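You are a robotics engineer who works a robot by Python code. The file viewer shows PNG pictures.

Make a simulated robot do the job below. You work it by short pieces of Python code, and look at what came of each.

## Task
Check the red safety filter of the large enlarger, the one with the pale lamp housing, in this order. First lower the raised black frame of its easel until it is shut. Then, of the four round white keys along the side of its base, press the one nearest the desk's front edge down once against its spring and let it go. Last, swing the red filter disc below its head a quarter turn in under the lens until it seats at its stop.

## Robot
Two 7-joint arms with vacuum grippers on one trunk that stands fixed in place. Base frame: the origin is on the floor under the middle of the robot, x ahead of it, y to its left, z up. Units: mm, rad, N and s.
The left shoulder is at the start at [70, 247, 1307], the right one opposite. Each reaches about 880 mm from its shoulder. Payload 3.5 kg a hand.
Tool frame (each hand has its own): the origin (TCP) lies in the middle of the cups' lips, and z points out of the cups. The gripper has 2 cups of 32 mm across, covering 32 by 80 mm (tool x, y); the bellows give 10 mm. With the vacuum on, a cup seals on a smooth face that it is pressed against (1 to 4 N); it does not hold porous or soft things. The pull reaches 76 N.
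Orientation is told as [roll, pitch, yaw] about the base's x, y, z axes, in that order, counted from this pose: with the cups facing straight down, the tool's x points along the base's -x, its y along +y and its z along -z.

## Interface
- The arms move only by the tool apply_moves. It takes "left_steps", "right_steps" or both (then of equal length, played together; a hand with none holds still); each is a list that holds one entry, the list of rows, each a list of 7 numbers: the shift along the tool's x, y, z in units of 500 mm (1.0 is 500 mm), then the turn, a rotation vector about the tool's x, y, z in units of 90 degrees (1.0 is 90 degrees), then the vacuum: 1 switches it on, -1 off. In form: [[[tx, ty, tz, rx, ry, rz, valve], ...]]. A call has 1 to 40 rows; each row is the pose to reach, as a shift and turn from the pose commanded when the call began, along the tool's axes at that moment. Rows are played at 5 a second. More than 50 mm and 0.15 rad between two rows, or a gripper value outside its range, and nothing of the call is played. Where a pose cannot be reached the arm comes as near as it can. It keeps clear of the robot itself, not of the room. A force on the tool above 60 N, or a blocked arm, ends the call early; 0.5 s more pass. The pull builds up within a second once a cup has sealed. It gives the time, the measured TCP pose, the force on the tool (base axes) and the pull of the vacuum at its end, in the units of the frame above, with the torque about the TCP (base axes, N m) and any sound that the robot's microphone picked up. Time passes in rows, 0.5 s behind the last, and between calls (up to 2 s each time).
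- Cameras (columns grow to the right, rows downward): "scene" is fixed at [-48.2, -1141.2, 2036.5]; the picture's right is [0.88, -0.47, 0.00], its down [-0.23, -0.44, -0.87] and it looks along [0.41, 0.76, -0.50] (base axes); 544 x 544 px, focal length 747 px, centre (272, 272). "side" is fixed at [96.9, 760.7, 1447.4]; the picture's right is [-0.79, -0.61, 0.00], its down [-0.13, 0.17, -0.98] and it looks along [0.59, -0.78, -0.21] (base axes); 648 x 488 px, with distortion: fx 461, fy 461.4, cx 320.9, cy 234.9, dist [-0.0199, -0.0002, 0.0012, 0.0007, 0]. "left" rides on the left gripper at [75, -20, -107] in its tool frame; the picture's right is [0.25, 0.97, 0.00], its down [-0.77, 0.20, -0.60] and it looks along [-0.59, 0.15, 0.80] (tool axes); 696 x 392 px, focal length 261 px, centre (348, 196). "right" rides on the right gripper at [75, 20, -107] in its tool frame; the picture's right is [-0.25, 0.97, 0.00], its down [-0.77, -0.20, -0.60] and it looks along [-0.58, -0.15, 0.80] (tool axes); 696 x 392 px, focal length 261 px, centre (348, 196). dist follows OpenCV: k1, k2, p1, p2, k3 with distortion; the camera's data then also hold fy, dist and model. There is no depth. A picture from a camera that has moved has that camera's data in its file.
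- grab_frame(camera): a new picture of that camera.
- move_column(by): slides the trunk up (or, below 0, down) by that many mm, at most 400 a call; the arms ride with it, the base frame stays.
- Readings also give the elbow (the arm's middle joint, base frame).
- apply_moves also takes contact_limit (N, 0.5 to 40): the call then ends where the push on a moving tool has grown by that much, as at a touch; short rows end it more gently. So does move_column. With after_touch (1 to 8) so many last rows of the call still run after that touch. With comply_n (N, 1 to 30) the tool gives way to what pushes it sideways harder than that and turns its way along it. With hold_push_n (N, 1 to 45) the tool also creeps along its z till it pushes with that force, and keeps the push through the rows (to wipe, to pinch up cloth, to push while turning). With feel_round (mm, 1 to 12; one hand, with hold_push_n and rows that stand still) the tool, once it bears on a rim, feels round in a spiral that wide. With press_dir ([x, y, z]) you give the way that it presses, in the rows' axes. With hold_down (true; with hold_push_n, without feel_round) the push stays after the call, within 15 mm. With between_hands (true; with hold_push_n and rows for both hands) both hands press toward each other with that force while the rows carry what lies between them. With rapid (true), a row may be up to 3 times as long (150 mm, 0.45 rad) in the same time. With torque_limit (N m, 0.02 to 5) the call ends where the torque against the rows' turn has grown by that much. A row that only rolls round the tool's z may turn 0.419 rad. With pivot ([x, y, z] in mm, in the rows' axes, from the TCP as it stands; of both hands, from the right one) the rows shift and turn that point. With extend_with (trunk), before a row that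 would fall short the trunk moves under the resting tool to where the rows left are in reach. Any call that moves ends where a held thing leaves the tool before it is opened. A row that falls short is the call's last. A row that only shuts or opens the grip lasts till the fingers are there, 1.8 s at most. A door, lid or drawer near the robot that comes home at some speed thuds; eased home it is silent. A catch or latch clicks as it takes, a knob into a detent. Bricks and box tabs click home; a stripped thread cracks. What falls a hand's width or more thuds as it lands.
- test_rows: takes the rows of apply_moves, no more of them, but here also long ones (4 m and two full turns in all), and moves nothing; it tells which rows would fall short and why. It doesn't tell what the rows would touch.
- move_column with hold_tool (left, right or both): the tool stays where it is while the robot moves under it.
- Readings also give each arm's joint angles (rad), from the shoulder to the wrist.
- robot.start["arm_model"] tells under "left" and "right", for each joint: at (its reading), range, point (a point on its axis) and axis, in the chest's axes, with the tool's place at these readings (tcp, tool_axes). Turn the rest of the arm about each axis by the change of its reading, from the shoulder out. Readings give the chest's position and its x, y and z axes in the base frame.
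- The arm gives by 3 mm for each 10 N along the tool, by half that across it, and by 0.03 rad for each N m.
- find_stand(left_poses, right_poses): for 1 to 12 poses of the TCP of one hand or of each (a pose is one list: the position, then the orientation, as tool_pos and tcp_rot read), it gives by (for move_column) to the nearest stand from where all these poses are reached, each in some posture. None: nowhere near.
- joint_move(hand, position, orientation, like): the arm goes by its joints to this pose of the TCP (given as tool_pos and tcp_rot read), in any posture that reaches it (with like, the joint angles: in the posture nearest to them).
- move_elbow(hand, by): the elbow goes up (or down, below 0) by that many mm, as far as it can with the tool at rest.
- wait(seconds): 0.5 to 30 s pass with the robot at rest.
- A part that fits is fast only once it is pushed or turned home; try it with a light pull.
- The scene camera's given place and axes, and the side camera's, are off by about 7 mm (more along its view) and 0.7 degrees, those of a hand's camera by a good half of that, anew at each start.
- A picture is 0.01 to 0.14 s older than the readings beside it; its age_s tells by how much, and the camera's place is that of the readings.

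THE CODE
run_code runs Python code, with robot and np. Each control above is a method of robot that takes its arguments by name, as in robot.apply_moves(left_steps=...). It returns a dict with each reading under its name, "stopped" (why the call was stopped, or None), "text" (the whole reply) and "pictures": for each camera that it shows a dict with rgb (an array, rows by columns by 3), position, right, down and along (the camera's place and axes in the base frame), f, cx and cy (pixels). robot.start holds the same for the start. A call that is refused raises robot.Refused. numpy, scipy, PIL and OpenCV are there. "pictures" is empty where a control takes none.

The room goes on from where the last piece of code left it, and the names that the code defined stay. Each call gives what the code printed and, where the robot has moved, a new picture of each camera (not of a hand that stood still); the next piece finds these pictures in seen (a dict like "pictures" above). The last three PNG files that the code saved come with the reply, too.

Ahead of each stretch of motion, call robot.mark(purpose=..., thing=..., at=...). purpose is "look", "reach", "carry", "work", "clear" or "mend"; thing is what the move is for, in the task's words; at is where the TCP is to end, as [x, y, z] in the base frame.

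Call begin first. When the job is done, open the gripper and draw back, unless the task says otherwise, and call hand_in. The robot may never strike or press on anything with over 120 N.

Request:
begin()

```text
The code runs in /workdir/runs/start0.
t: 0.0
left_tool_pos: [473.3, 344.3, 1553.6]
left_tcp_rot: [0.001, 0.002, -0.001]
left_ft_force: [-0.5, 0.1, 0.0]
left_ft_torque: [0.01, 0.04, -0.01]
left_pull: 0.1
left_joint angles: [2.915, -0.052, -0.274, 1.178, 0.536, -1.785, -0.784]
left_elbow: [179.1, 236.9, 1651.0]
right_tool_pos: [448.2, -98.8, 1529.6]
right_tcp_rot: [0.0, 0.002, -0.001]
right_ft_force: [0.2, -0.1, -0.4]
right_ft_torque: [-0.01, 0.01, -0.01]
right_pull: 0.0
right_joint angles: [2.96, 0.01, 0.342, 1.304, -0.609, -1.693, 0.941]
right_elbow: [158.2, -238.0, 1652.9]
trunk travel left (down, up): [-803.0, 37.0]
chest position: [0.3, 0.6, 1307.4]
chest axes: [[1.0, 0.0, -0.0001], [0.0, 1.0, 0.0], [0.0001, 0.0, 1.0]]
at 0 s; pictures: scene, right, left, side
```

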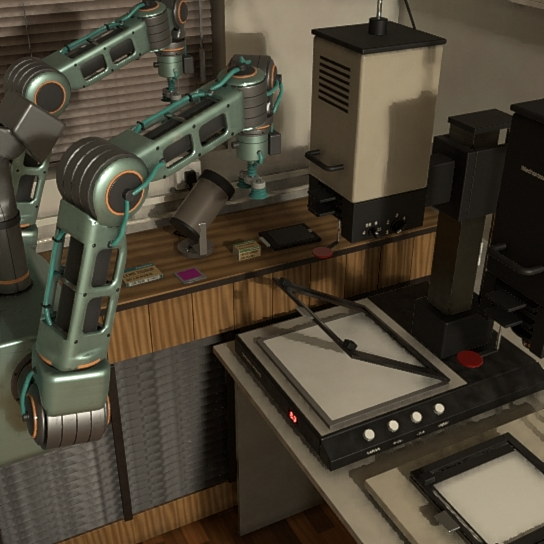

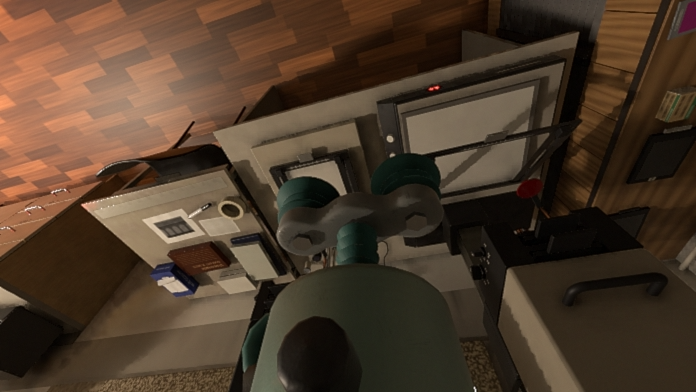

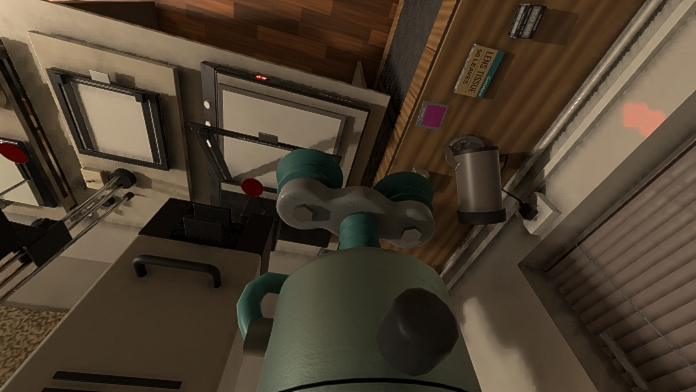

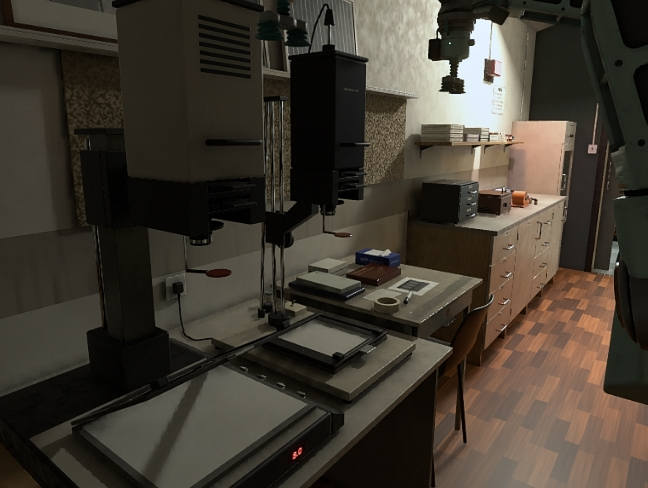

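```python
from PIL import Image
import cv2, json
S=robot.start
print(S.keys())
P0=S['pictures']
for k,p in P0.items():
    print(k,{a:(b if a!='rgb' else b.shape) for a,b in p.items()})
print(S['arm_model'])
def crop(p,box,s,name,gamma=0.6):
    im=p['rgb'] if isinstance(p,dict) else p
    x0,y0,x1,y1=box
    c=im[y0:y1,x0:x1].astype(np.float32)/255
    c=(c**gamma*255).astype(np.uint8)
    c=cv2.resize(c,None,fx=s,fy=s,interpolation=cv2.INTER_CUBIC)
    c=np.ascontiguousarray(c)
    step=10 if s>=6 else 20
    for x in range((x0//step+1)*step,x1,step):
        X=int((x-x0+0.5)*s); cv2.line(c,(X,0),(X,8),(0,255,255),1); cv2.putText(c,str(x),(X-12,20),0,0.38,(0,255,255),1)
    for y in range((y0//step+1)*step,y1,step):
        Y=int((y-y0+0.5)*s); cv2.line(c,(0,Y),(8,Y),(0,255,255),1); cv2.putText(c,str(y),(10,Y+4),0,0.38,(0,255,255),1)
    Image.fromarray(c).save(name)
    return c
crop(P0['scene'],(220,230,500,490),4,'a.png')
crop(P0['side'],(40,180,380,488),3,'b.png')
crop(P0['right'],(360,60,660,300),4,'c.png')
```

```text
dict_keys(['stopped', 'text', 't', 'left_tool_pos', 'left_tcp_rot', 'left_ft_force', 'left_ft_torque', 'left_pull', 'left_joint angles', 'left_elbow', 'right_tool_pos', 'right_tcp_rot', 'right_ft_force', 'right_ft_torque', 'right_pull', 'right_joint angles', 'right_elbow', 'trunk travel left (down, up)', 'chest position', 'chest axes', 'pictures', 'arm_model'])
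scene {'position': array([  -48.2, -1141.2,  2036.5]), 'right': array([ 0.881 , -0.4732,  0.    ]), 'down': array([-0.235 , -0.4374, -0.868 ]), 'along': array([ 0.4107,  0.7647, -0.4966]), 'f': 747.3, 'cx': 272.0, 'cy': 272.0, 'age_s': 0.065, 'rgb': (544, 544, 3)}
right {'position': array([ 373. ,  -79.1, 1635.9]), 'right': array([2.532e-01, 9.674e-01, 2.000e-04]), 'down': array([ 0.7722, -0.2022,  0.6023]), 'along': array([ 0.5828, -0.1523, -0.7983]), 'f': 260.8, 'cx': 348.0, 'cy': 196.0, 'age_s': 0.029, 'rgb': (392, 696, 3)}
left {'position': array([ 398.8,  324.5, 1659.5]), 'right': array([-2.541e-01,  9.672e-01,  3.000e-04]), 'down': array([0.7707, 0.2023, 0.6042]), 'along': array([ 0.5842,  0.1538, -0.7968]), 'f': 260.8, 'cx': 348.0, 'cy': 196.0, 'age_s': 0.046, 'rgb': (392, 696, 3)}
side {'position': array([  96.9,  760.7, 1447.4]), 'right': array([-0.7945, -0.6073,  0.    ]), 'down': array([-0.1304,  0.1706, -0.9767]), 'along': array([ 0.5931, -0.776 , -0.2148]), 'f': 461.0, 'cx': 320.9, 'cy': 234.9, 'fy': 461.4, 'dist': array([-0.0199, -0.0002,  0.0012,  0.0007,  0.    ]), 'model': 'radial', 'age_s': 0.075, 'rgb': (488, 648, 3)}
{'left': {'at': [2.91418, -0.05253, -0.27419, 1.17792, 0.53651, -1.78617, -0.78295], 'range': [[-1.15192, 2.96706], [-0.40143, 2.56563], [-2.56563, 2.56563], [0.03491, 2.51327], [-1.46608, 1.46608], [-2.00713, 2.00713], [-3.00197, 3.00197]], 'point': [[69.9, 174.1, 0.1], [69.9, 246.7, 0.1], [94.0, 241.0, 104.4], [179.5, 236.3, 341.3], [419.5, 290.4, 419.0], [473.2, 343.9, 435.7], [473.3, 344.0, 380.7]], 'axis': [[0.0, -1.0, 0.0], [-0.9743, 0.0, 0.2254], [-0.2251, 0.0525, -0.9729], [-0.2524, 0.9613, 0.1102], [-0.1523, -0.152, 0.9766], [0.7054, -0.7088, -0.0003], [-0.0008, -0.0013, 1.0]], 'slides': [False, False, False, False, False, False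, False], 'tcp': [473.4, 344.1, 245.7], 'tool_axes': [[-1.0, 0.0001, -0.0008], [0.0001, 1.0, 0.0013], [0.0008, 0.0013, -1.0]]}, 'right': {'at': [2.96008, 0.0103, 0.34174, 1.30341, -0.60895, -1.69227, 0.94038], 'range': [[-1.15192, 2.96706], [-0.40143, 2.56563], [-2.56563, 2.56563], [0.03491, 2.51327], [-1.46608, 1.46608], [-2.00713, 2.00713], [-3.00197, 3.00197]], 'point': [[69.9, -174.3, 0.1], [69.9, -246.8, 0.1], [89.2, -247.9, 105.5], [163.1, -240.1, 346.2], [402.2, -161.1, 402.5], [447.6, -98.8, 411.9], [447.6, -98.8, 356.9]], 'axis': [[0.0, -1.0, 0.0], [0.9836, 0.0, -0.1805], [0.1805, -0.0104, 0.9835], [-0.3278, 0.9421, 0.0701], [0.071, 0.0986, -0.9926], [0.8077, -0.5896, -0.0008], [-0.0005, 0.0007, -1.0]], 'slides': [False, False, False, False, False, False, False], 'tcp': [447.5, -98.7, 221.9], 'tool_axes': [[-1.0, 0.0, 0.0005], [0.0, 1.0, 0.0007], [-0.0005, 0.0007, -1.0]]}}
at 0 s; pictures: a.png, b.png, c.png
```

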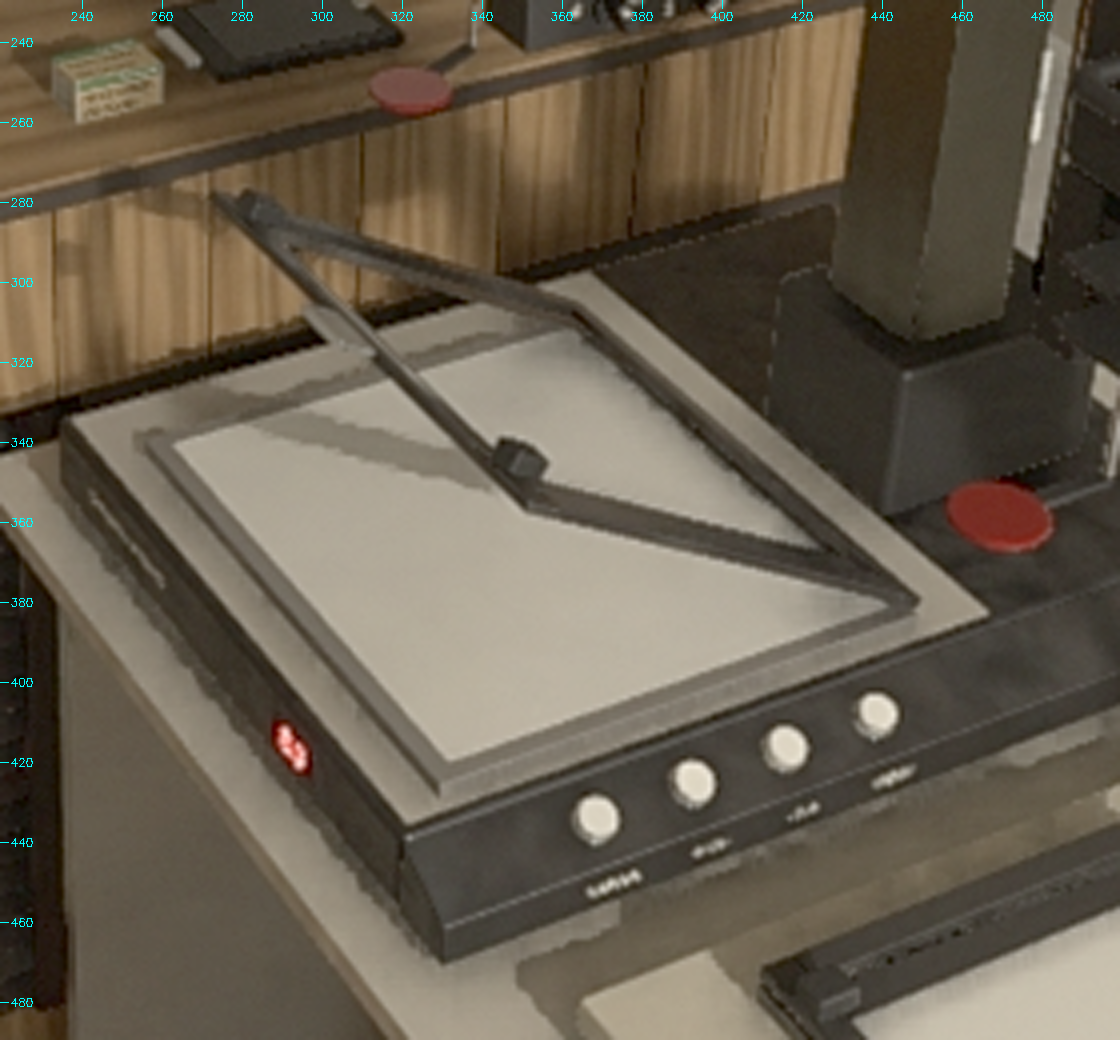

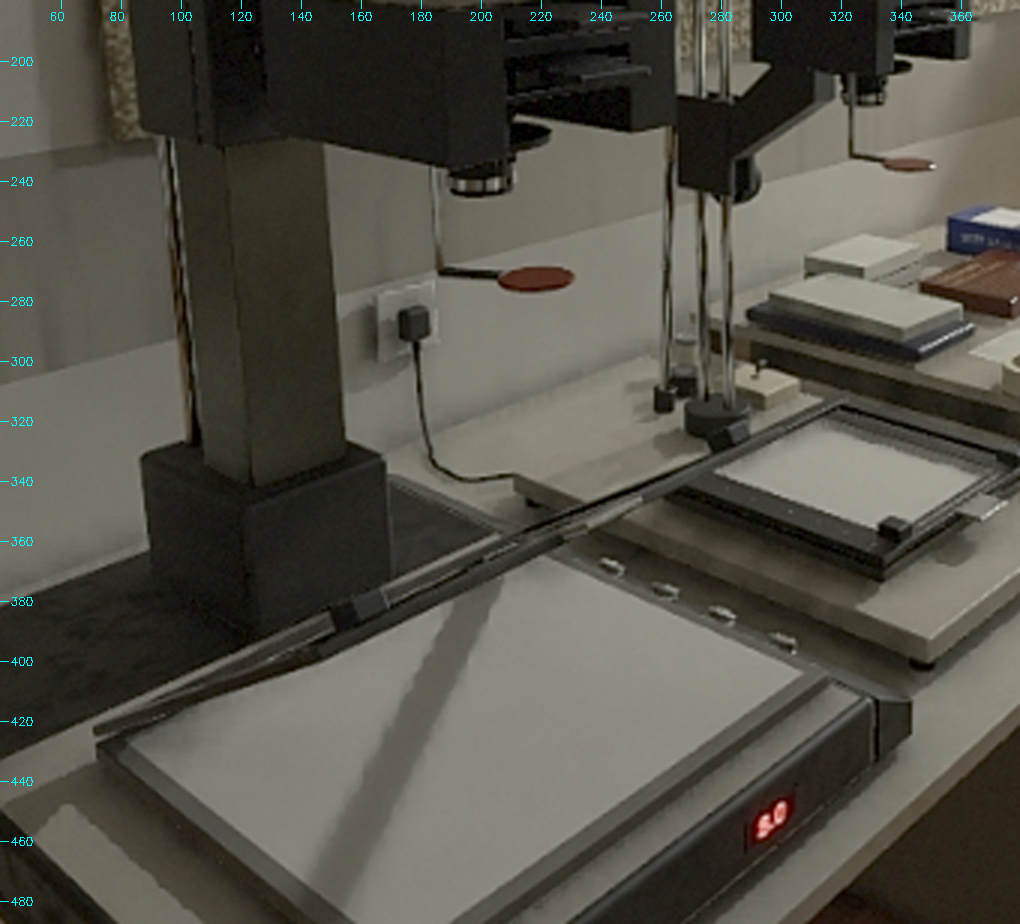

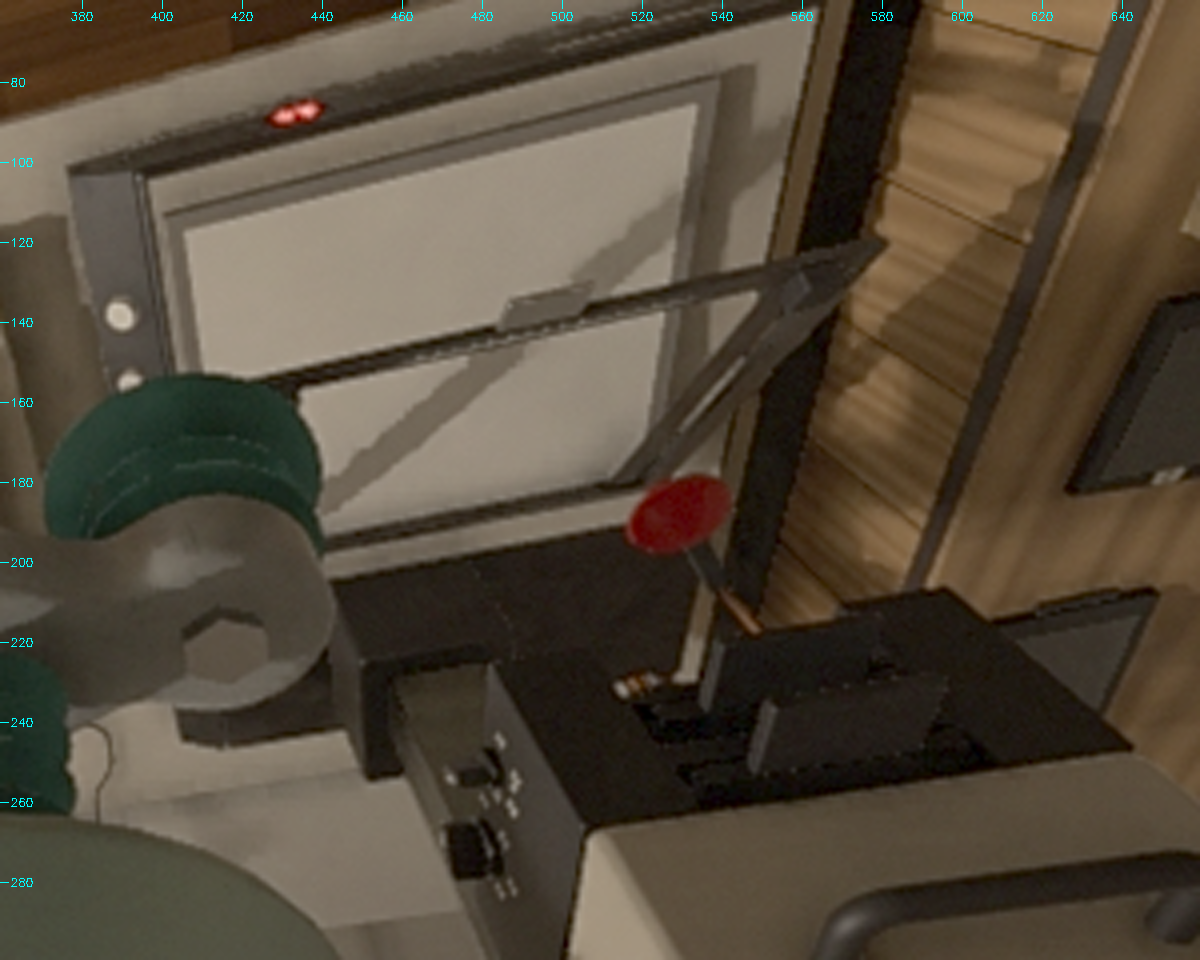

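```python
crop(P0['left'],(170,40,400,270),5,'a.png')
crop(P0['scene'],(290,130,460,280),6,'b.png',0.5)
crop(P0['side'],(120,150,280,300),7,'c.png',0.5)
```

```text
at 0 s; pictures: a.png, b.png, c.png
```

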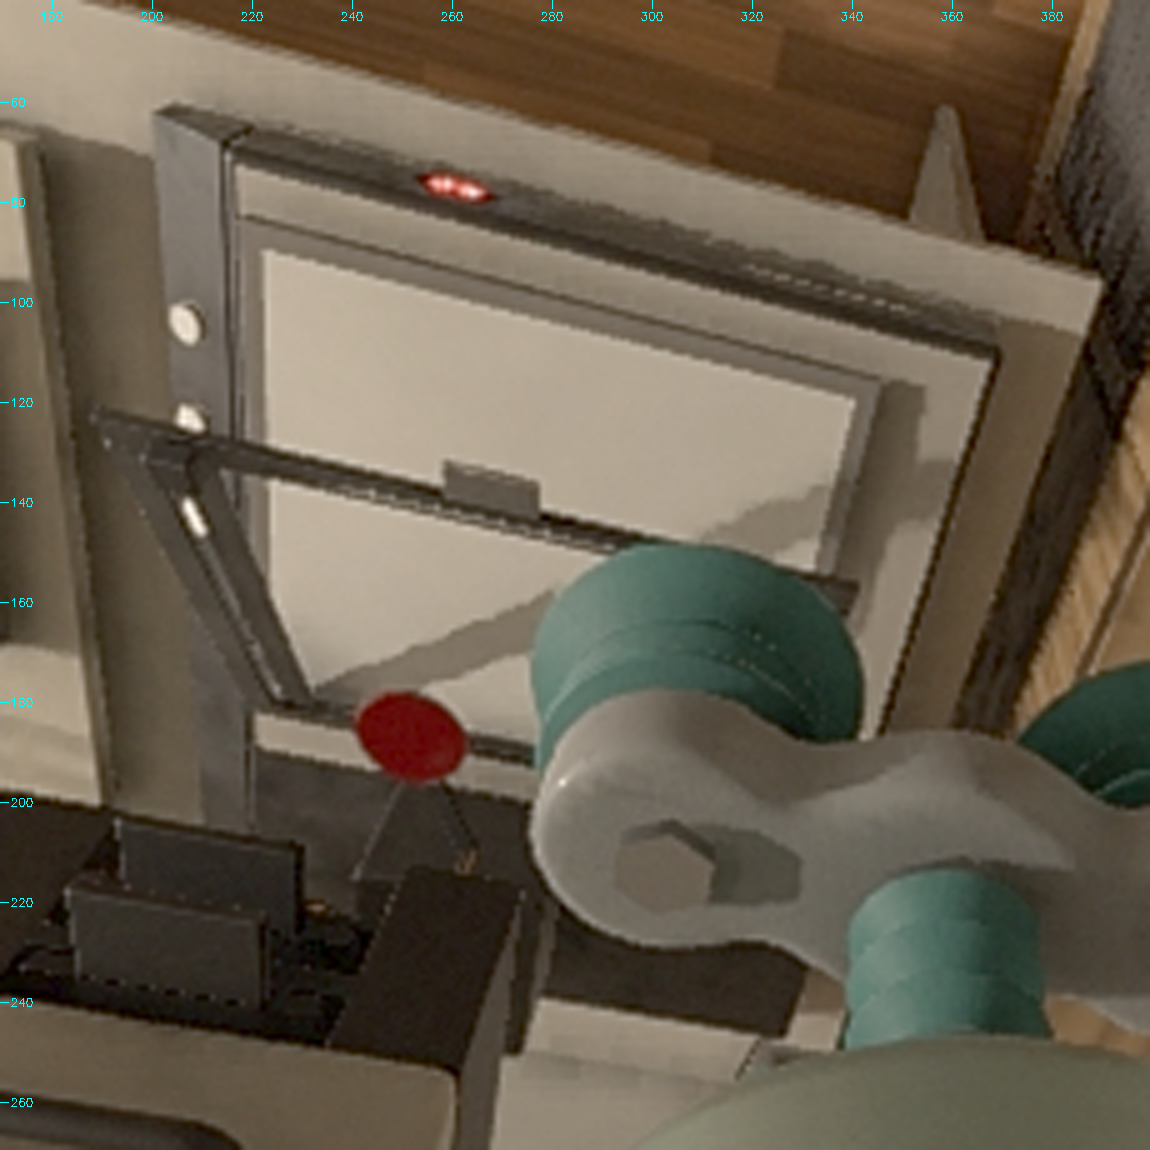

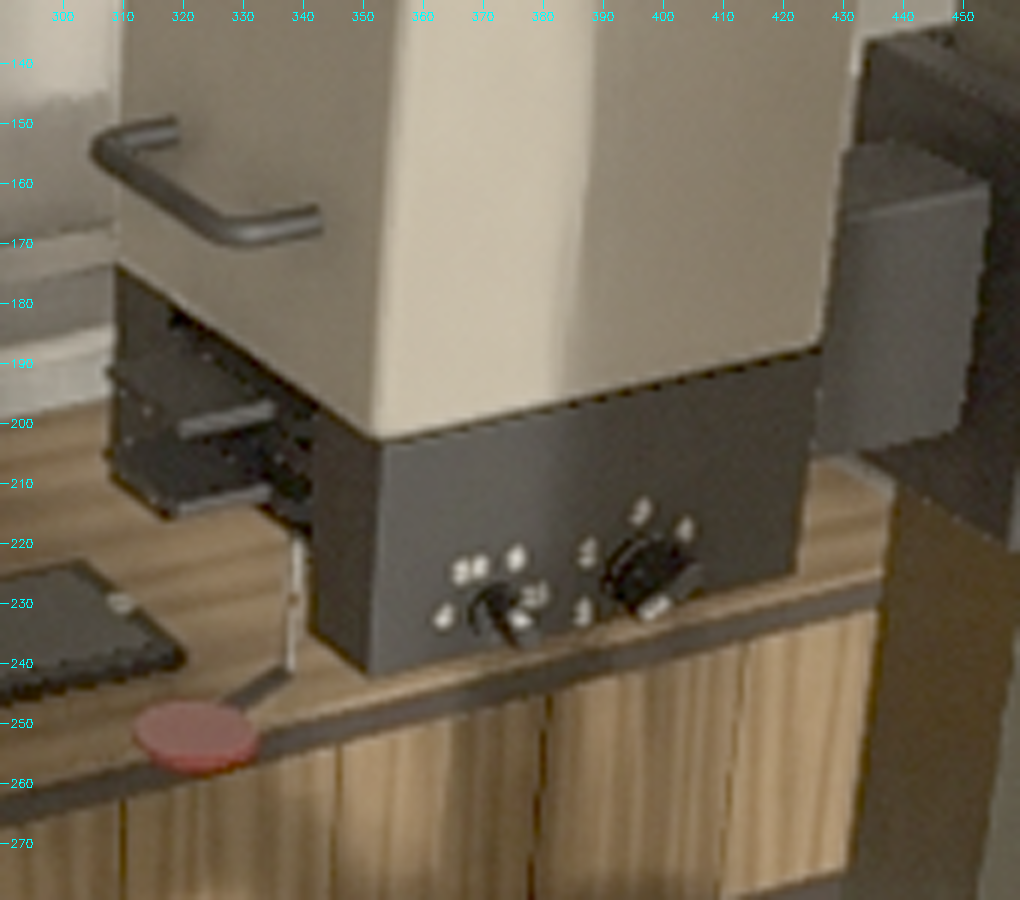

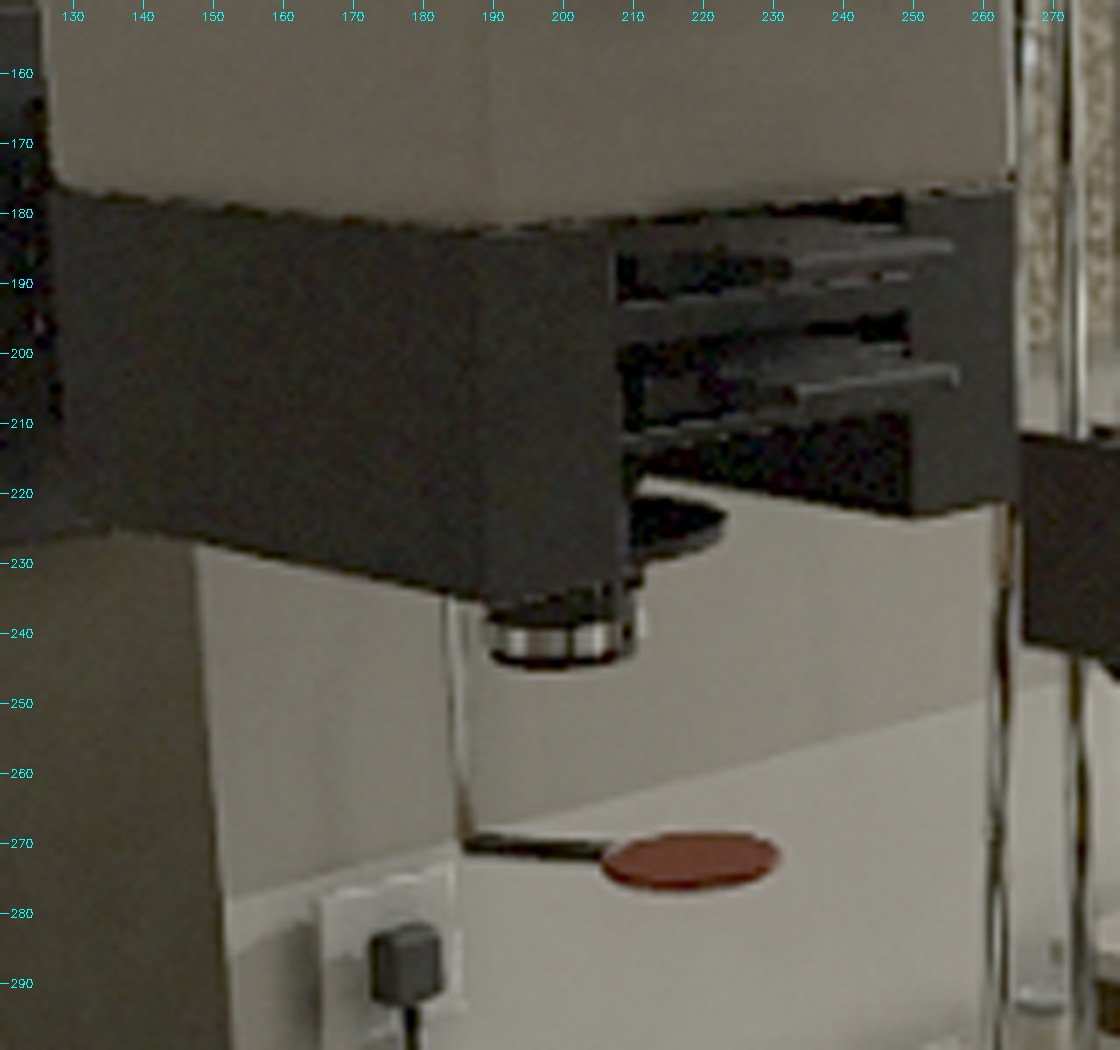

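```python
from scipy.spatial.transform import Rotation as Rot
from scipy.optimize import least_squares
np.set_printoptions(precision=1,suppress=True,linewidth=150)
def proj(p,X,d=None):
    R=np.array([p['right'],p['down'],p['along']]); c=np.array(p['position'],float)
    X=np.asarray(X,float)
    q=(X-c)@R.T
    if d is not None:
        q=Rot.from_rotvec(d[3:]).apply(q-d[:3])
    x=q[...,0]/q[...,2]; y=q[...,1]/q[...,2]
    if 'dist' in p:
        k1,k2,p1,p2,k3=p['dist']; r2=x*x+y*y; g=1+k1*r2+k2*r2*r2+k3*r2**3
        x,y=x*g+2*p1*x*y+p2*(r2+2*x*x), y*g+p1*(r2+2*y*y)+2*p2*x*y
    return np.stack([p['f']*x+p['cx']-0.5,p.get('fy',p['f'])*y+p['cy']-0.5],-1)
obs={
'disc':dict(scene=(322.3,252.3),side=(218.2,272.4),right=(529.3,188),left=(251.7,186.9)),
'key1':dict(scene=(369,434),side=(300.5,392.8),right=(389.5,138.3),left=(206.5,104.1)),
'key2':dict(scene=(393,424.5),side=(280.2,383.8)),
'key3':dict(scene=(416.3,416),side=(261.2,375.8)),
'key4':dict(scene=(438.8,407.8),side=(243.5,367.8)),
'led':dict(scene=(292.3,416.3),side=(297.2,452.5),right=(433.5,87.8),left=(260.7,76.9)),
'papFR':dict(scene=(331.8,418.8),side=(308.8,403.8),right=(405.8,117),left=(222.1,89.3)),
'papFL':dict(scene=(263.5,339.8),right=(533.8,85),left=(340.5,119.5)),
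'frFR':dict(scene=(351,357),left=(187.9,121.1)),
'frFL':dict(scene=(272.5,278),left=(341.1,156.1),right=(580.5,119.5)),
'tab':dict(scene=(304,312.8),side=(243.8,350.8),right=(495.8,135.8),left=(267.7,136.9)),
'rod':dict(scene=(337.8,241.5),side=(186,270),right=(540,208.3)),
'hingeL':dict(scene=(364,305.8),side=(71.2,422.8)),
'headFR':dict(scene=(352.5,203),side=(264.5,176),right=(506.5,267.5)),
'headFL':dict(scene=(308.8,173.3),side=(188.5,182.5),right=(642.5,246.5),left=(261,253.5)),
}
def BA(obs,P,camof=lambda k:k.split('_')[0],fixed={}):
    cams=['scene','side','left','right']; names=list(obs)
    def un(x): return {c:x[6*i:6*i+6] for i,c in enumerate(cams)},{n:x[24+3*i:27+3*i] for i,n in enumerate(names)}
    def res(x):
        D,X=un(x); r=[]
        for c in cams:
            s=1 if c in('scene','side') else 0.6
            r+=list(D[c][:3]/(np.array([5,5,8])*s))+list(D[c][3:]/(0.009*s))
        for n in names:
            for k,uv in obs[n].items():
                r+=list((proj(P[k],X[n],D[camof(k)])-uv)/0.6)
            if n in fixed: r+=list((X[n]-fixed[n])/1.0)
        return np.array(r)
    x0=np.r_[np.zeros(24),np.tile([600,100,1000.],len(names))]
    s=least_squares(res,x0,x_scale='jac'); s=least_squares(res,s.x,x_scale='jac',loss='soft_l1')
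    D,X=un(s.x)
    for c in cams: print(c,D[c][:3],np.degrees(D[c][3:]).round(2).tolist())
    for n in names: print(n,X[n],{k:(proj(P[k],X[n],D[camof(k)])-uv).round(1).tolist() for k,uv in obs[n].items()})
    return D,X
PP=dict(P0)
D,X=BA(obs,PP)
crop(P0['scene'],(140,40,300,220),6,'a.png',0.6)
crop(P0['side'],(410,0,510,110),8,'b.png',0.5)
crop(P0['side'],(240,0,340,70),8,'c.png',0.5)
for h in('left','right'):
    t=np.array(S[h+'_tool_pos'])
    for c in('scene','side'):
        print(h,c,proj(P0[c],[t+[0,24,0],t,t-[0,24,0]],D[c]).tolist())
```

```text
scene [1.  0.8 0.5] [-0.04, 1.13, 0.6]
side [-3.2 -1.3 -3.5] [-0.43, -0.01, 0.44]
left [-1.6  0.7 -3.3] [-0.1, -0.07, -0.23]
right [ 0.4 -2.5  1.2] [0.22, 0.27, 0.1]
disc [ 772.6  204.3 1191.2] {'scene': [-0.0, -0.1], 'side': [0.6, 0.2], 'right': [-0.1, 0.1], 'left': [0.4, 0.4]}
key1 [771.8 -41.9 819. ] {'scene': [0.2, -0.2], 'side': [0.5, 0.1], 'right': [-0.1, 0.0], 'left': [0.3, 0.1]}
key2 [841.1 -40.8 819.6] {'scene': [0.1, -0.1], 'side': [0.1, 0.1]}
key3 [910.2 -40.6 818.9] {'scene': [0.0, -0.0], 'side': [0.0, 0.0]}
key4 [978.8 -40.9 819.1] {'scene': [0.1, -0.1], 'side': [0.1, 0.1]}
led [650.5 116.  799.5] {'scene': [0.4, -0.1], 'side': [0.1, -0.0], 'right': [0.1, -0.1], 'left': [0.2, -0.2]}
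papFR [701.2  16.9 846.1] {'scene': [-0.4, 0.5], 'side': [-0.7, -0.5], 'right': [-0.0, 0.1], 'left': [0.0, -0.2]}
papFL [701.2 381.6 848.8] {'scene': [-0.2, 0.1], 'right': [0.2, 0.8], 'left': [0.0, -0.3]}
frFR [ 734.6    0.4 1028.7] {'scene': [-0.0, 0.0], 'left': [-0.0, 0.0]}
frFL [ 734.9  394.2 1030.2] {'scene': [-0.4, 0.3], 'left': [-0.2, 0.4], 'right': [0.1, 0.1]}
tab [ 721.   197.1 1040.5] {'scene': [-0.5, -0.7], 'side': [-1.5, 0.1], 'right': [-0.7, -0.1], 'left': [-0.7, -0.3]}
rod [ 834.8  234.5 1191.9] {'scene': [0.2, -0.3], 'side': [-0.1, -0.1], 'right': [-0.1, -0.5]}
hingeL [1040.9  397.2  853.8] {'scene': [0.0, -0.1], 'side': [0.0, 0.0]}
headFR [ 767.9   78.8 1370.4] {'scene': [0.4, 0.4], 'side': [0.0, -0.5], 'right': [0.2, -0.2]}
headFL [ 767.1  268.4 1369.8] {'scene': [0.0, 0.3], 'side': [-0.1, 0.2], 'right': [0.2, 0.0], 'left': [-0.3, 0.1]}
left scene [[169.43626634425905, 101.97874954066268], [173.3480945255911, 104.9723226793364], [177.35218043223003, 108.0364971418698]]
left side [[270.0912257209766, 40.91028721631659], [284.5209120581986, 44.33956377965873], [297.97647540379626, 47.54516252145362]]
right scene [[246.99546791967757, 187.1019799522295], [253.12161922437602, 192.1721587580459], [259.4321571747304, 197.39494124868537]]
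right side [[447.3153055922866, 93.41093228052671], [452.3330414380406, 94.42747730044124], [457.13719325958334, 95.40165066864233]]
at 0 s; pictures: a.png, b.png, c.png
```

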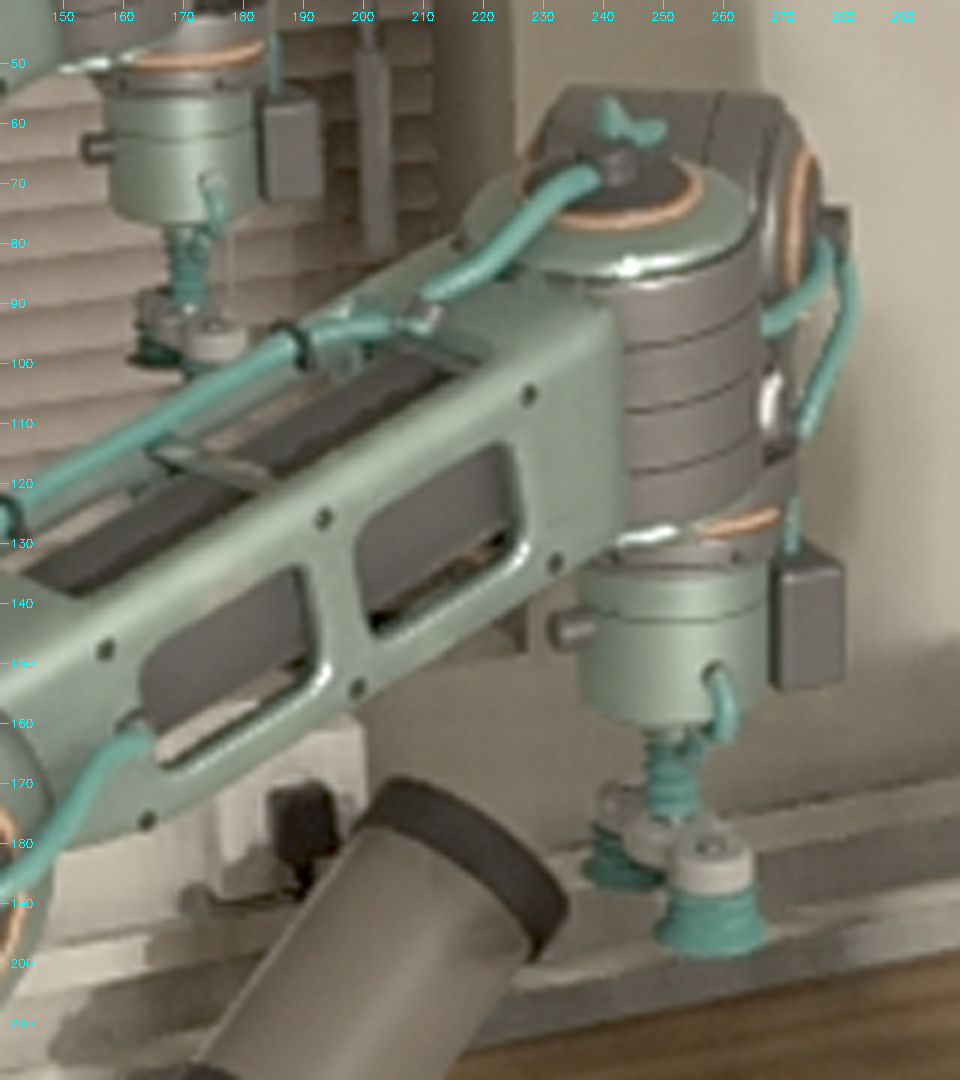

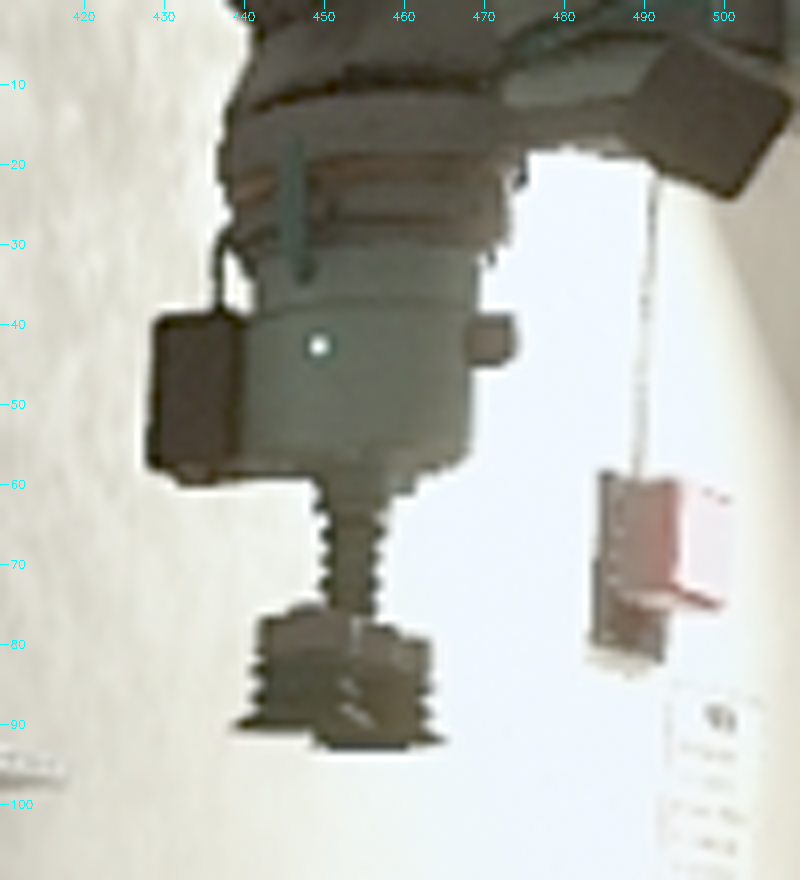

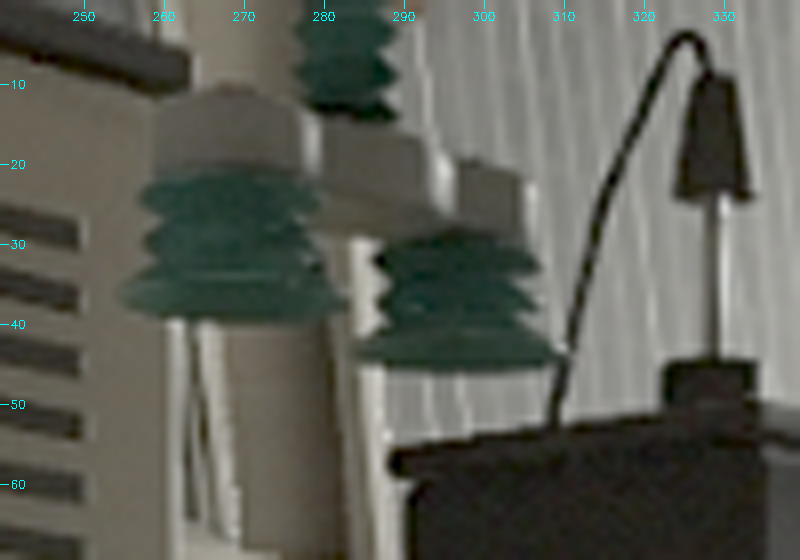

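```python
tl=np.array(S['left_tool_pos']);tr=np.array(S['right_tool_pos'])
fixed={'cLp':tl+[0,24,0],'cLm':tl-[0,24,0],'cRp':tr+[0,24,0],'cRm':tr-[0,24,0]}
obs.update({'cLp':dict(side=(268.8,37.2),scene=(167.5,99)),'cLm':dict(side=(297.3,43.8)),'cRp':dict(side=(446.7,90.2),scene=(245.5,184)),'cRm':dict(side=(456.8,92),scene=(258.3,194.5))})
D,X=BA(obs,PP,fixed=fixed)
def ray(p,uv,d):
    f=lambda a: proj(p,p['position']+np.array([p['right'],p['down'],p['along']]).T@(d[:3]+np.r_[a,1]*1000),d)-uv
    a=least_squares(f,[0,0]).x
    R=np.array([p['right'],p['down'],p['along']]).T
    v=R@np.r_[a,1]; return p['position']+R@d[:3],v/np.linalg.norm(v)
def onp(k,uv,ax,val,P=None):
    P=P or PP
    o,v=ray(P[k],np.array(uv,float),D[k.split('_')[0]]); return o+v*(val-o[ax])/v[ax]
print('lens',onp('side',(200,243),1,(X['headFR'][1]+X['headFL'][1])/2))
print('head bottom',onp('side',(189,236),0,X['headFL'][0]),onp('scene',(351.5,242),0,X['headFL'][0]),onp('scene',(422,224.5),1,X['headFR'][1]))
print('hingeR',onp('scene',(448.8,380),1,X['frFR'][1]))
print('disc edges',[onp('left',u,2,X['disc'][2]) for u in[(240.5,185),(263,188),(250,177.5),(253,196)]])
print('tray',onp('side',(256,202),1,X['headFR'][1]+55),onp('side',(233,205),1,X['headFL'][1]-55))
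crop(P0['scene'],(262,268,372,368),10,'a.png',0.6)
crop(P0['side'],(130,305,300,415),7,'b.png',0.5)
crop(P0['scene'],(400,420,544,544),7,'c.png',0.5)
```

```text
scene [0.3 2.5 0.1] [0.11, 1.01, 0.46]
side [-2.1  0.8 -3.2] [-0.23, 0.01, 0.39]
left [-3.6 -0.8 -0.3] [-0.1, -0.09, -0.41]
right [-0.5 -3.3  6. ] [0.08, 0.43, -0.0]
disc [ 775.1  201.8 1184.8] {'scene': [-0.0, -0.3], 'side': [0.5, 0.2], 'right': [-0.2, 0.1], 'left': [0.4, 0.4]}
key1 [773.5 -44.4 810.3] {'scene': [0.2, -0.0], 'side': [0.6, -0.1], 'right': [0.0, 0.0], 'left': [0.5, 0.2]}
key2 [843.3 -43.1 810.7] {'scene': [0.0, -0.0], 'side': [0.0, 0.0]}
key3 [912.8 -43.  809.7] {'scene': [-0.0, 0.0], 'side': [-0.0, -0.0]}
key4 [981.8 -43.4 809.7] {'scene': [0.1, -0.1], 'side': [0.1, 0.1]}
led [652.1 114.1 791. ] {'scene': [0.2, 0.1], 'side': [0.0, -0.1], 'right': [0.1, -0.1], 'left': [0.2, -0.2]}
papFR [702.8  14.5 837.8] {'scene': [-0.4, 0.7], 'side': [-0.6, -0.6], 'right': [-0.0, 0.1], 'left': [0.1, -0.1]}
papFL [704.3 381.1 839.6] {'scene': [-0.2, 0.2], 'right': [0.2, 0.8], 'left': [-0.0, -0.3]}
frFR [ 736.1   -2.4 1021.9] {'scene': [-0.1, 0.0], 'left': [-0.0, 0.1]}
frFL [ 738.5  393.4 1022. ] {'scene': [-0.4, 0.3], 'left': [-0.2, 0.4], 'right': [0.0, 0.1]}
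tab [ 723.3  194.9 1033.3] {'scene': [-0.5, -0.7], 'side': [-1.7, 0.1], 'right': [-0.8, -0.1], 'left': [-0.7, -0.3]}
rod [ 837.7  232.  1185.4] {'scene': [0.2, -0.5], 'side': [-0.1, -0.0], 'right': [-0.1, -0.5]}
hingeL [1045.9  396.1  844.4] {'scene': [0.1, -0.3], 'side': [0.1, 0.2]}
headFR [ 769.8   75.9 1364.8] {'scene': [0.3, 0.3], 'side': [-0.0, -0.5], 'right': [0.1, -0.3]}
headFL [ 769.7  265.7 1364.3] {'scene': [0.0, -0.1], 'side': [-0.1, 0.4], 'right': [0.2, 0.1], 'left': [-0.4, -0.1]}
cLp [ 473.3  368.5 1553.6] {'side': [0.1, -0.2], 'scene': [0.2, 0.4]}
cLm [ 473.1  320.2 1553.6] {'side': [-0.1, 0.0]}
cRp [ 448.3  -74.5 1529.8] {'side': [0.2, 0.0], 'scene': [0.1, 0.1]}
cRm [ 448.3 -122.9 1529.8] {'side': [0.0, 0.3], 'scene': [-0.1, -0.1]}
lens [ 868.9  170.8 1224.2]
head bottom [ 769.7  270.3 1270. ] [ 769.7   72.1 1273.3] [ 963.8   75.9 1270.3]
hingeR [1040.3   -2.4  846.9]
disc edges [array([ 775.2,  176.8, 1184.8]), array([ 771.3,  225.3, 1184.8]), array([ 749.9,  196.4, 1184.8]), array([ 799.6,  204.6, 1184.8])]
tray [ 740.3  130.9 1318.3] [ 717.7  210.7 1323.8]
at 0 s; pictures: a.png, b.png, c.png
```

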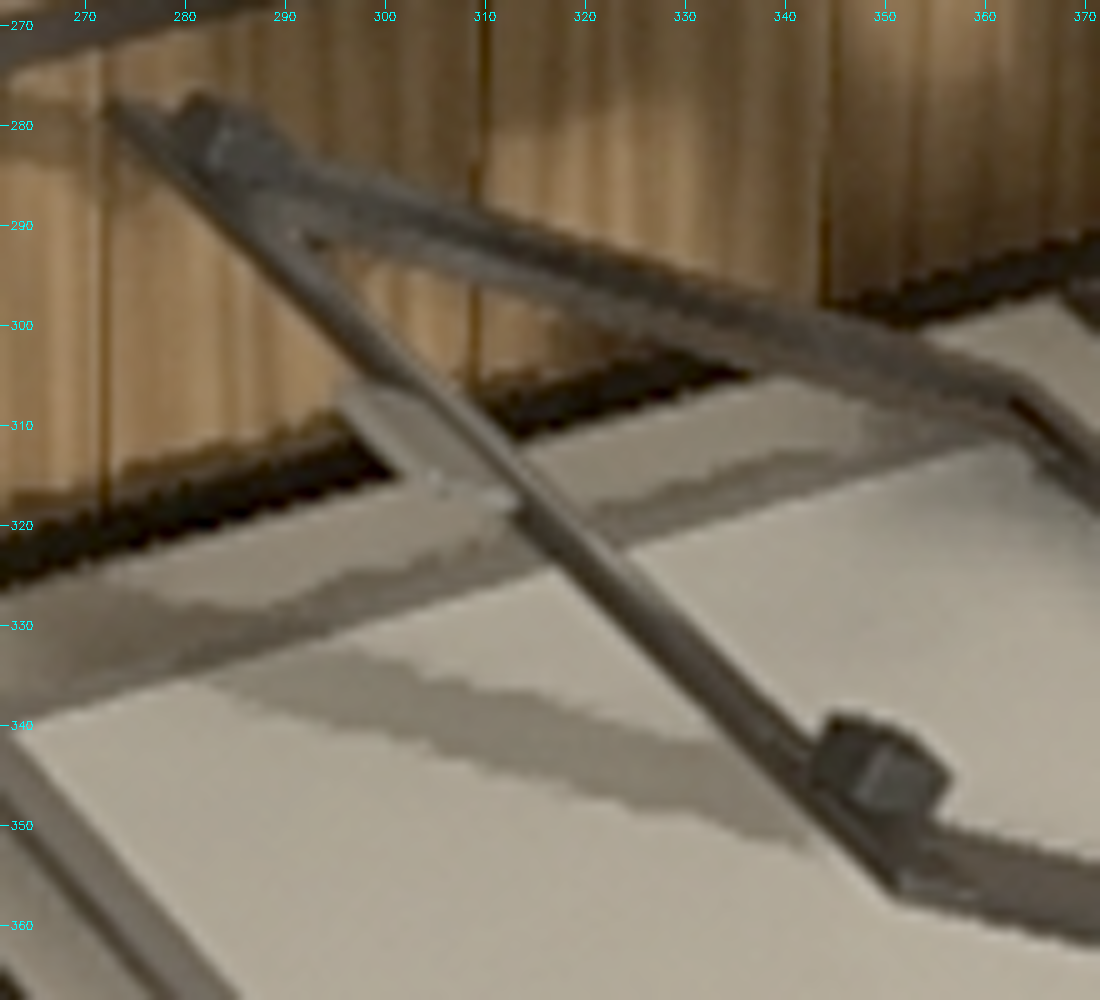

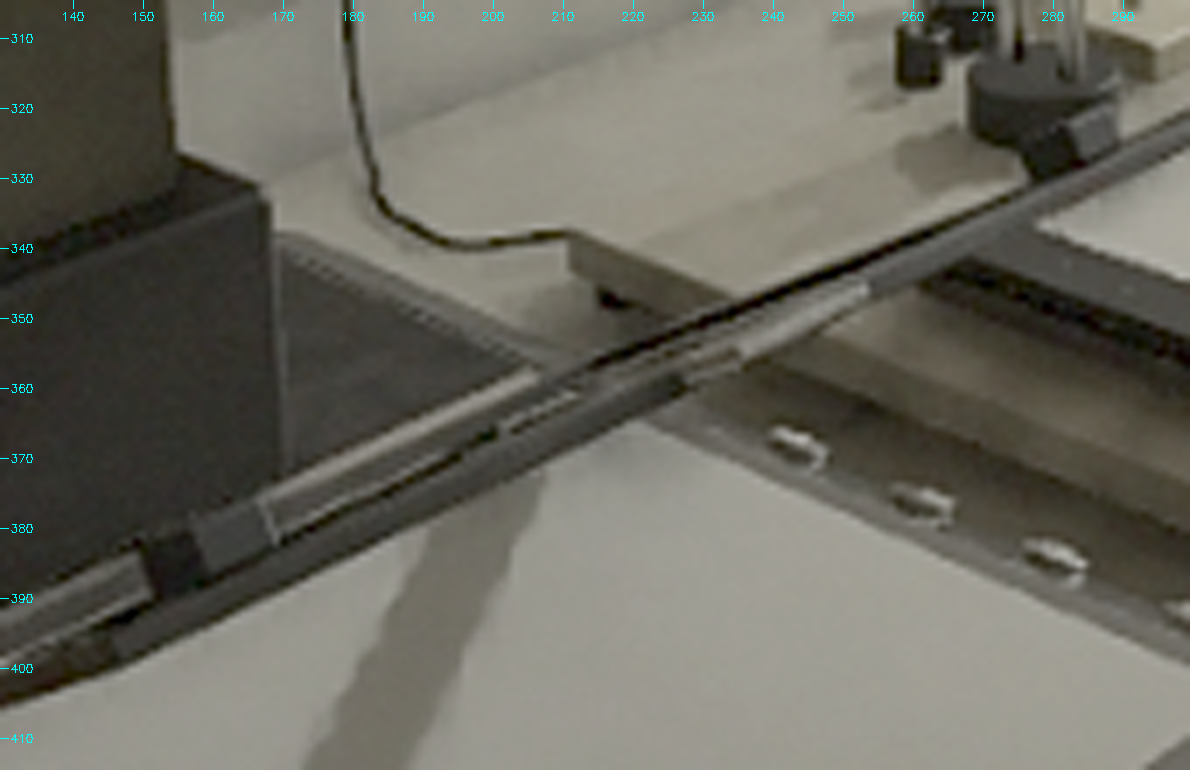

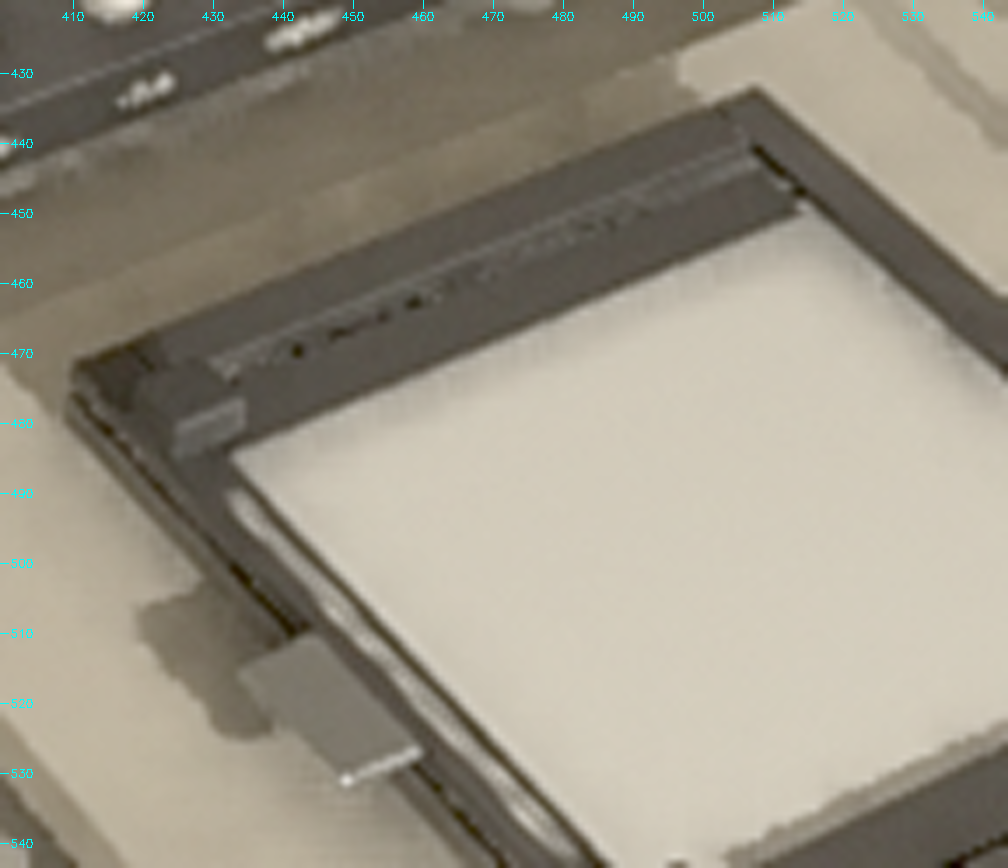

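```python
obs.update({'panTop':dict(scene=(320.8,439),side=(331.5,412),right=(393,102),left=(213.5,67.5)),
'panLow':dict(scene=(330.3,462),side=(342.8,413.8),right=(376.5,102),left=(200.7,62.1)),
'panBot':dict(scene=(330.3,470),side=(343,424.5)),
'tabR':dict(left=(228.2+30,131.2),right=(486.3,134),scene=(305,316.2),side=(253.5,345.5)),
'tabL':dict(left=(277,135.8),right=(507.3,129.5),scene=(295,307),side=(235.5,354.5)),
'deskFL':dict(left=(389.8,95),right=(579,32),scene=(213,345)),
'purple':dict(left=(433,115),scene=(190,275)),
'lamp':dict(left=(481,216),scene=(219,183)),
})
D,X=BA(obs,PP,fixed=fixed)
crop(P0['scene'],(310,400,410,480),11,'a.png',0.6)
crop(P0['side'],(265,365,355,440),11,'b.png',0.5)
crop(P0['right'],(365,90,425,160),14,'c.png',0.6)
```

```text
scene [-0.2  2.5  0.7] [0.1, 1.0, 0.41]
side [-1.1  1.9 -5.1] [-0.26, 0.09, 0.41]
left [-3.6 -0.3  1. ] [-0.04, -0.09, -0.58]
right [-0.6 -2.   8.5] [0.04, 0.26, 0.08]
disc [ 775.8  202.6 1184.2] {'scene': [0.1, -0.3], 'side': [0.4, 0.0], 'right': [-0.2, -0.1], 'left': [0.6, 0.3]}
key1 [774.  -43.1 809.5] {'scene': [0.3, -0.1], 'side': [0.3, -0.1], 'right': [-0.1, -0.3], 'left': [0.4, 0.2]}
key2 [843.4 -42.1 809.9] {'scene': [0.0, -0.0], 'side': [0.0, 0.0]}
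key3 [913.  -42.  808.8] {'scene': [0.0, -0.0], 'side': [0.0, 0.0]}
key4 [982.1 -42.3 808.7] {'scene': [0.1, -0.2], 'side': [0.1, 0.2]}
led [652.4 115.3 790.1] {'scene': [0.3, 0.1], 'side': [-0.3, -0.2], 'right': [0.0, -0.4], 'left': [0.1, -0.4]}
papFR [703.5  15.9 837.1] {'scene': [-0.3, 0.5], 'side': [-1.1, -0.7], 'right': [-0.1, -0.2], 'left': [0.0, -0.1]}
papFL [705.2 382.5 839. ] {'scene': [-0.1, 0.1], 'right': [0.1, 0.9], 'left': [0.1, -0.6]}
frFR [ 736.5   -1.3 1021.1] {'scene': [-0.0, 0.0], 'left': [-0.0, 0.0]}
frFL [ 739.2  394.4 1021.8] {'scene': [-0.3, 0.2], 'left': [-0.1, 0.1], 'right': [0.0, 0.1]}
tab [ 724.4  196.2 1032.3] {'scene': [-0.3, -0.7], 'side': [-2.2, 0.1], 'right': [-0.8, -0.2], 'left': [-0.5, -0.3]}
rod [ 838.1  233.  1184.7] {'scene': [0.2, -0.5], 'side': [-0.1, -0.1], 'right': [-0.2, -0.7]}
hingeL [1046.5  397.6  843. ] {'scene': [0.1, -0.2], 'side': [0.1, 0.1]}
headFR [ 770.2   76.3 1364.5] {'scene': [0.4, 0.2], 'side': [-0.0, -0.6], 'right': [0.2, -0.4]}
headFL [ 770.4  266.1 1363.8] {'scene': [0.2, -0.0], 'side': [-0.1, 0.3], 'right': [0.2, 0.1], 'left': [-0.3, -0.2]}
cLp [ 473.4  368.5 1553.6] {'side': [0.1, -0.2], 'scene': [0.1, 0.5]}
cLm [ 473.1  320.2 1553.6] {'side': [-0.1, 0.0]}
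cRp [ 448.2  -74.5 1529.8] {'side': [0.1, -0.0], 'scene': [0.1, 0.2]}
cRm [ 448.2 -122.9 1529.8] {'side': [-0.0, 0.2], 'scene': [-0.1, -0.1]}
panTop [655.7 -13.7 818.2] {'scene': [-0.5, 0.3], 'side': [0.2, -0.1], 'right': [0.0, 0.2], 'left': [0.0, 0.9]}
panLow [655.7 -61.7 787.9] {'scene': [0.1, -0.1], 'side': [0.5, 0.2], 'right': [0.2, 1.0], 'left': [0.1, -0.2]}
panBot [656.3 -60.8 760.2] {'scene': [-0.3, 0.3], 'side': [-0.3, -0.3]}
tabR [ 713.6  173.6 1037.1] {'left': [-0.3, 0.3], 'right': [0.0, 0.6], 'scene': [-0.5, -0.2], 'side': [0.2, 0.6]}
tabL [ 713.5  221.1 1037.1] {'left': [-0.0, -0.1], 'right': [0.0, 0.3], 'scene': [0.0, -0.3], 'side': [0.2, 0.3]}
deskFL [614.5 529.4 758.3] {'left': [-0.0, -0.0], 'right': [0.1, -0.2], 'scene': [0.4, 0.0]}
purple [588.2 616.5 957.5] {'left': [0.0, -0.1], 'scene': [0.1, -0.0]}
lamp [ 755.9  777.9 1147.7] {'left': [-0.1, 0.4], 'scene': [-0.4, 0.2]}
at 0 s; pictures: a.png, b.png, c.png
```

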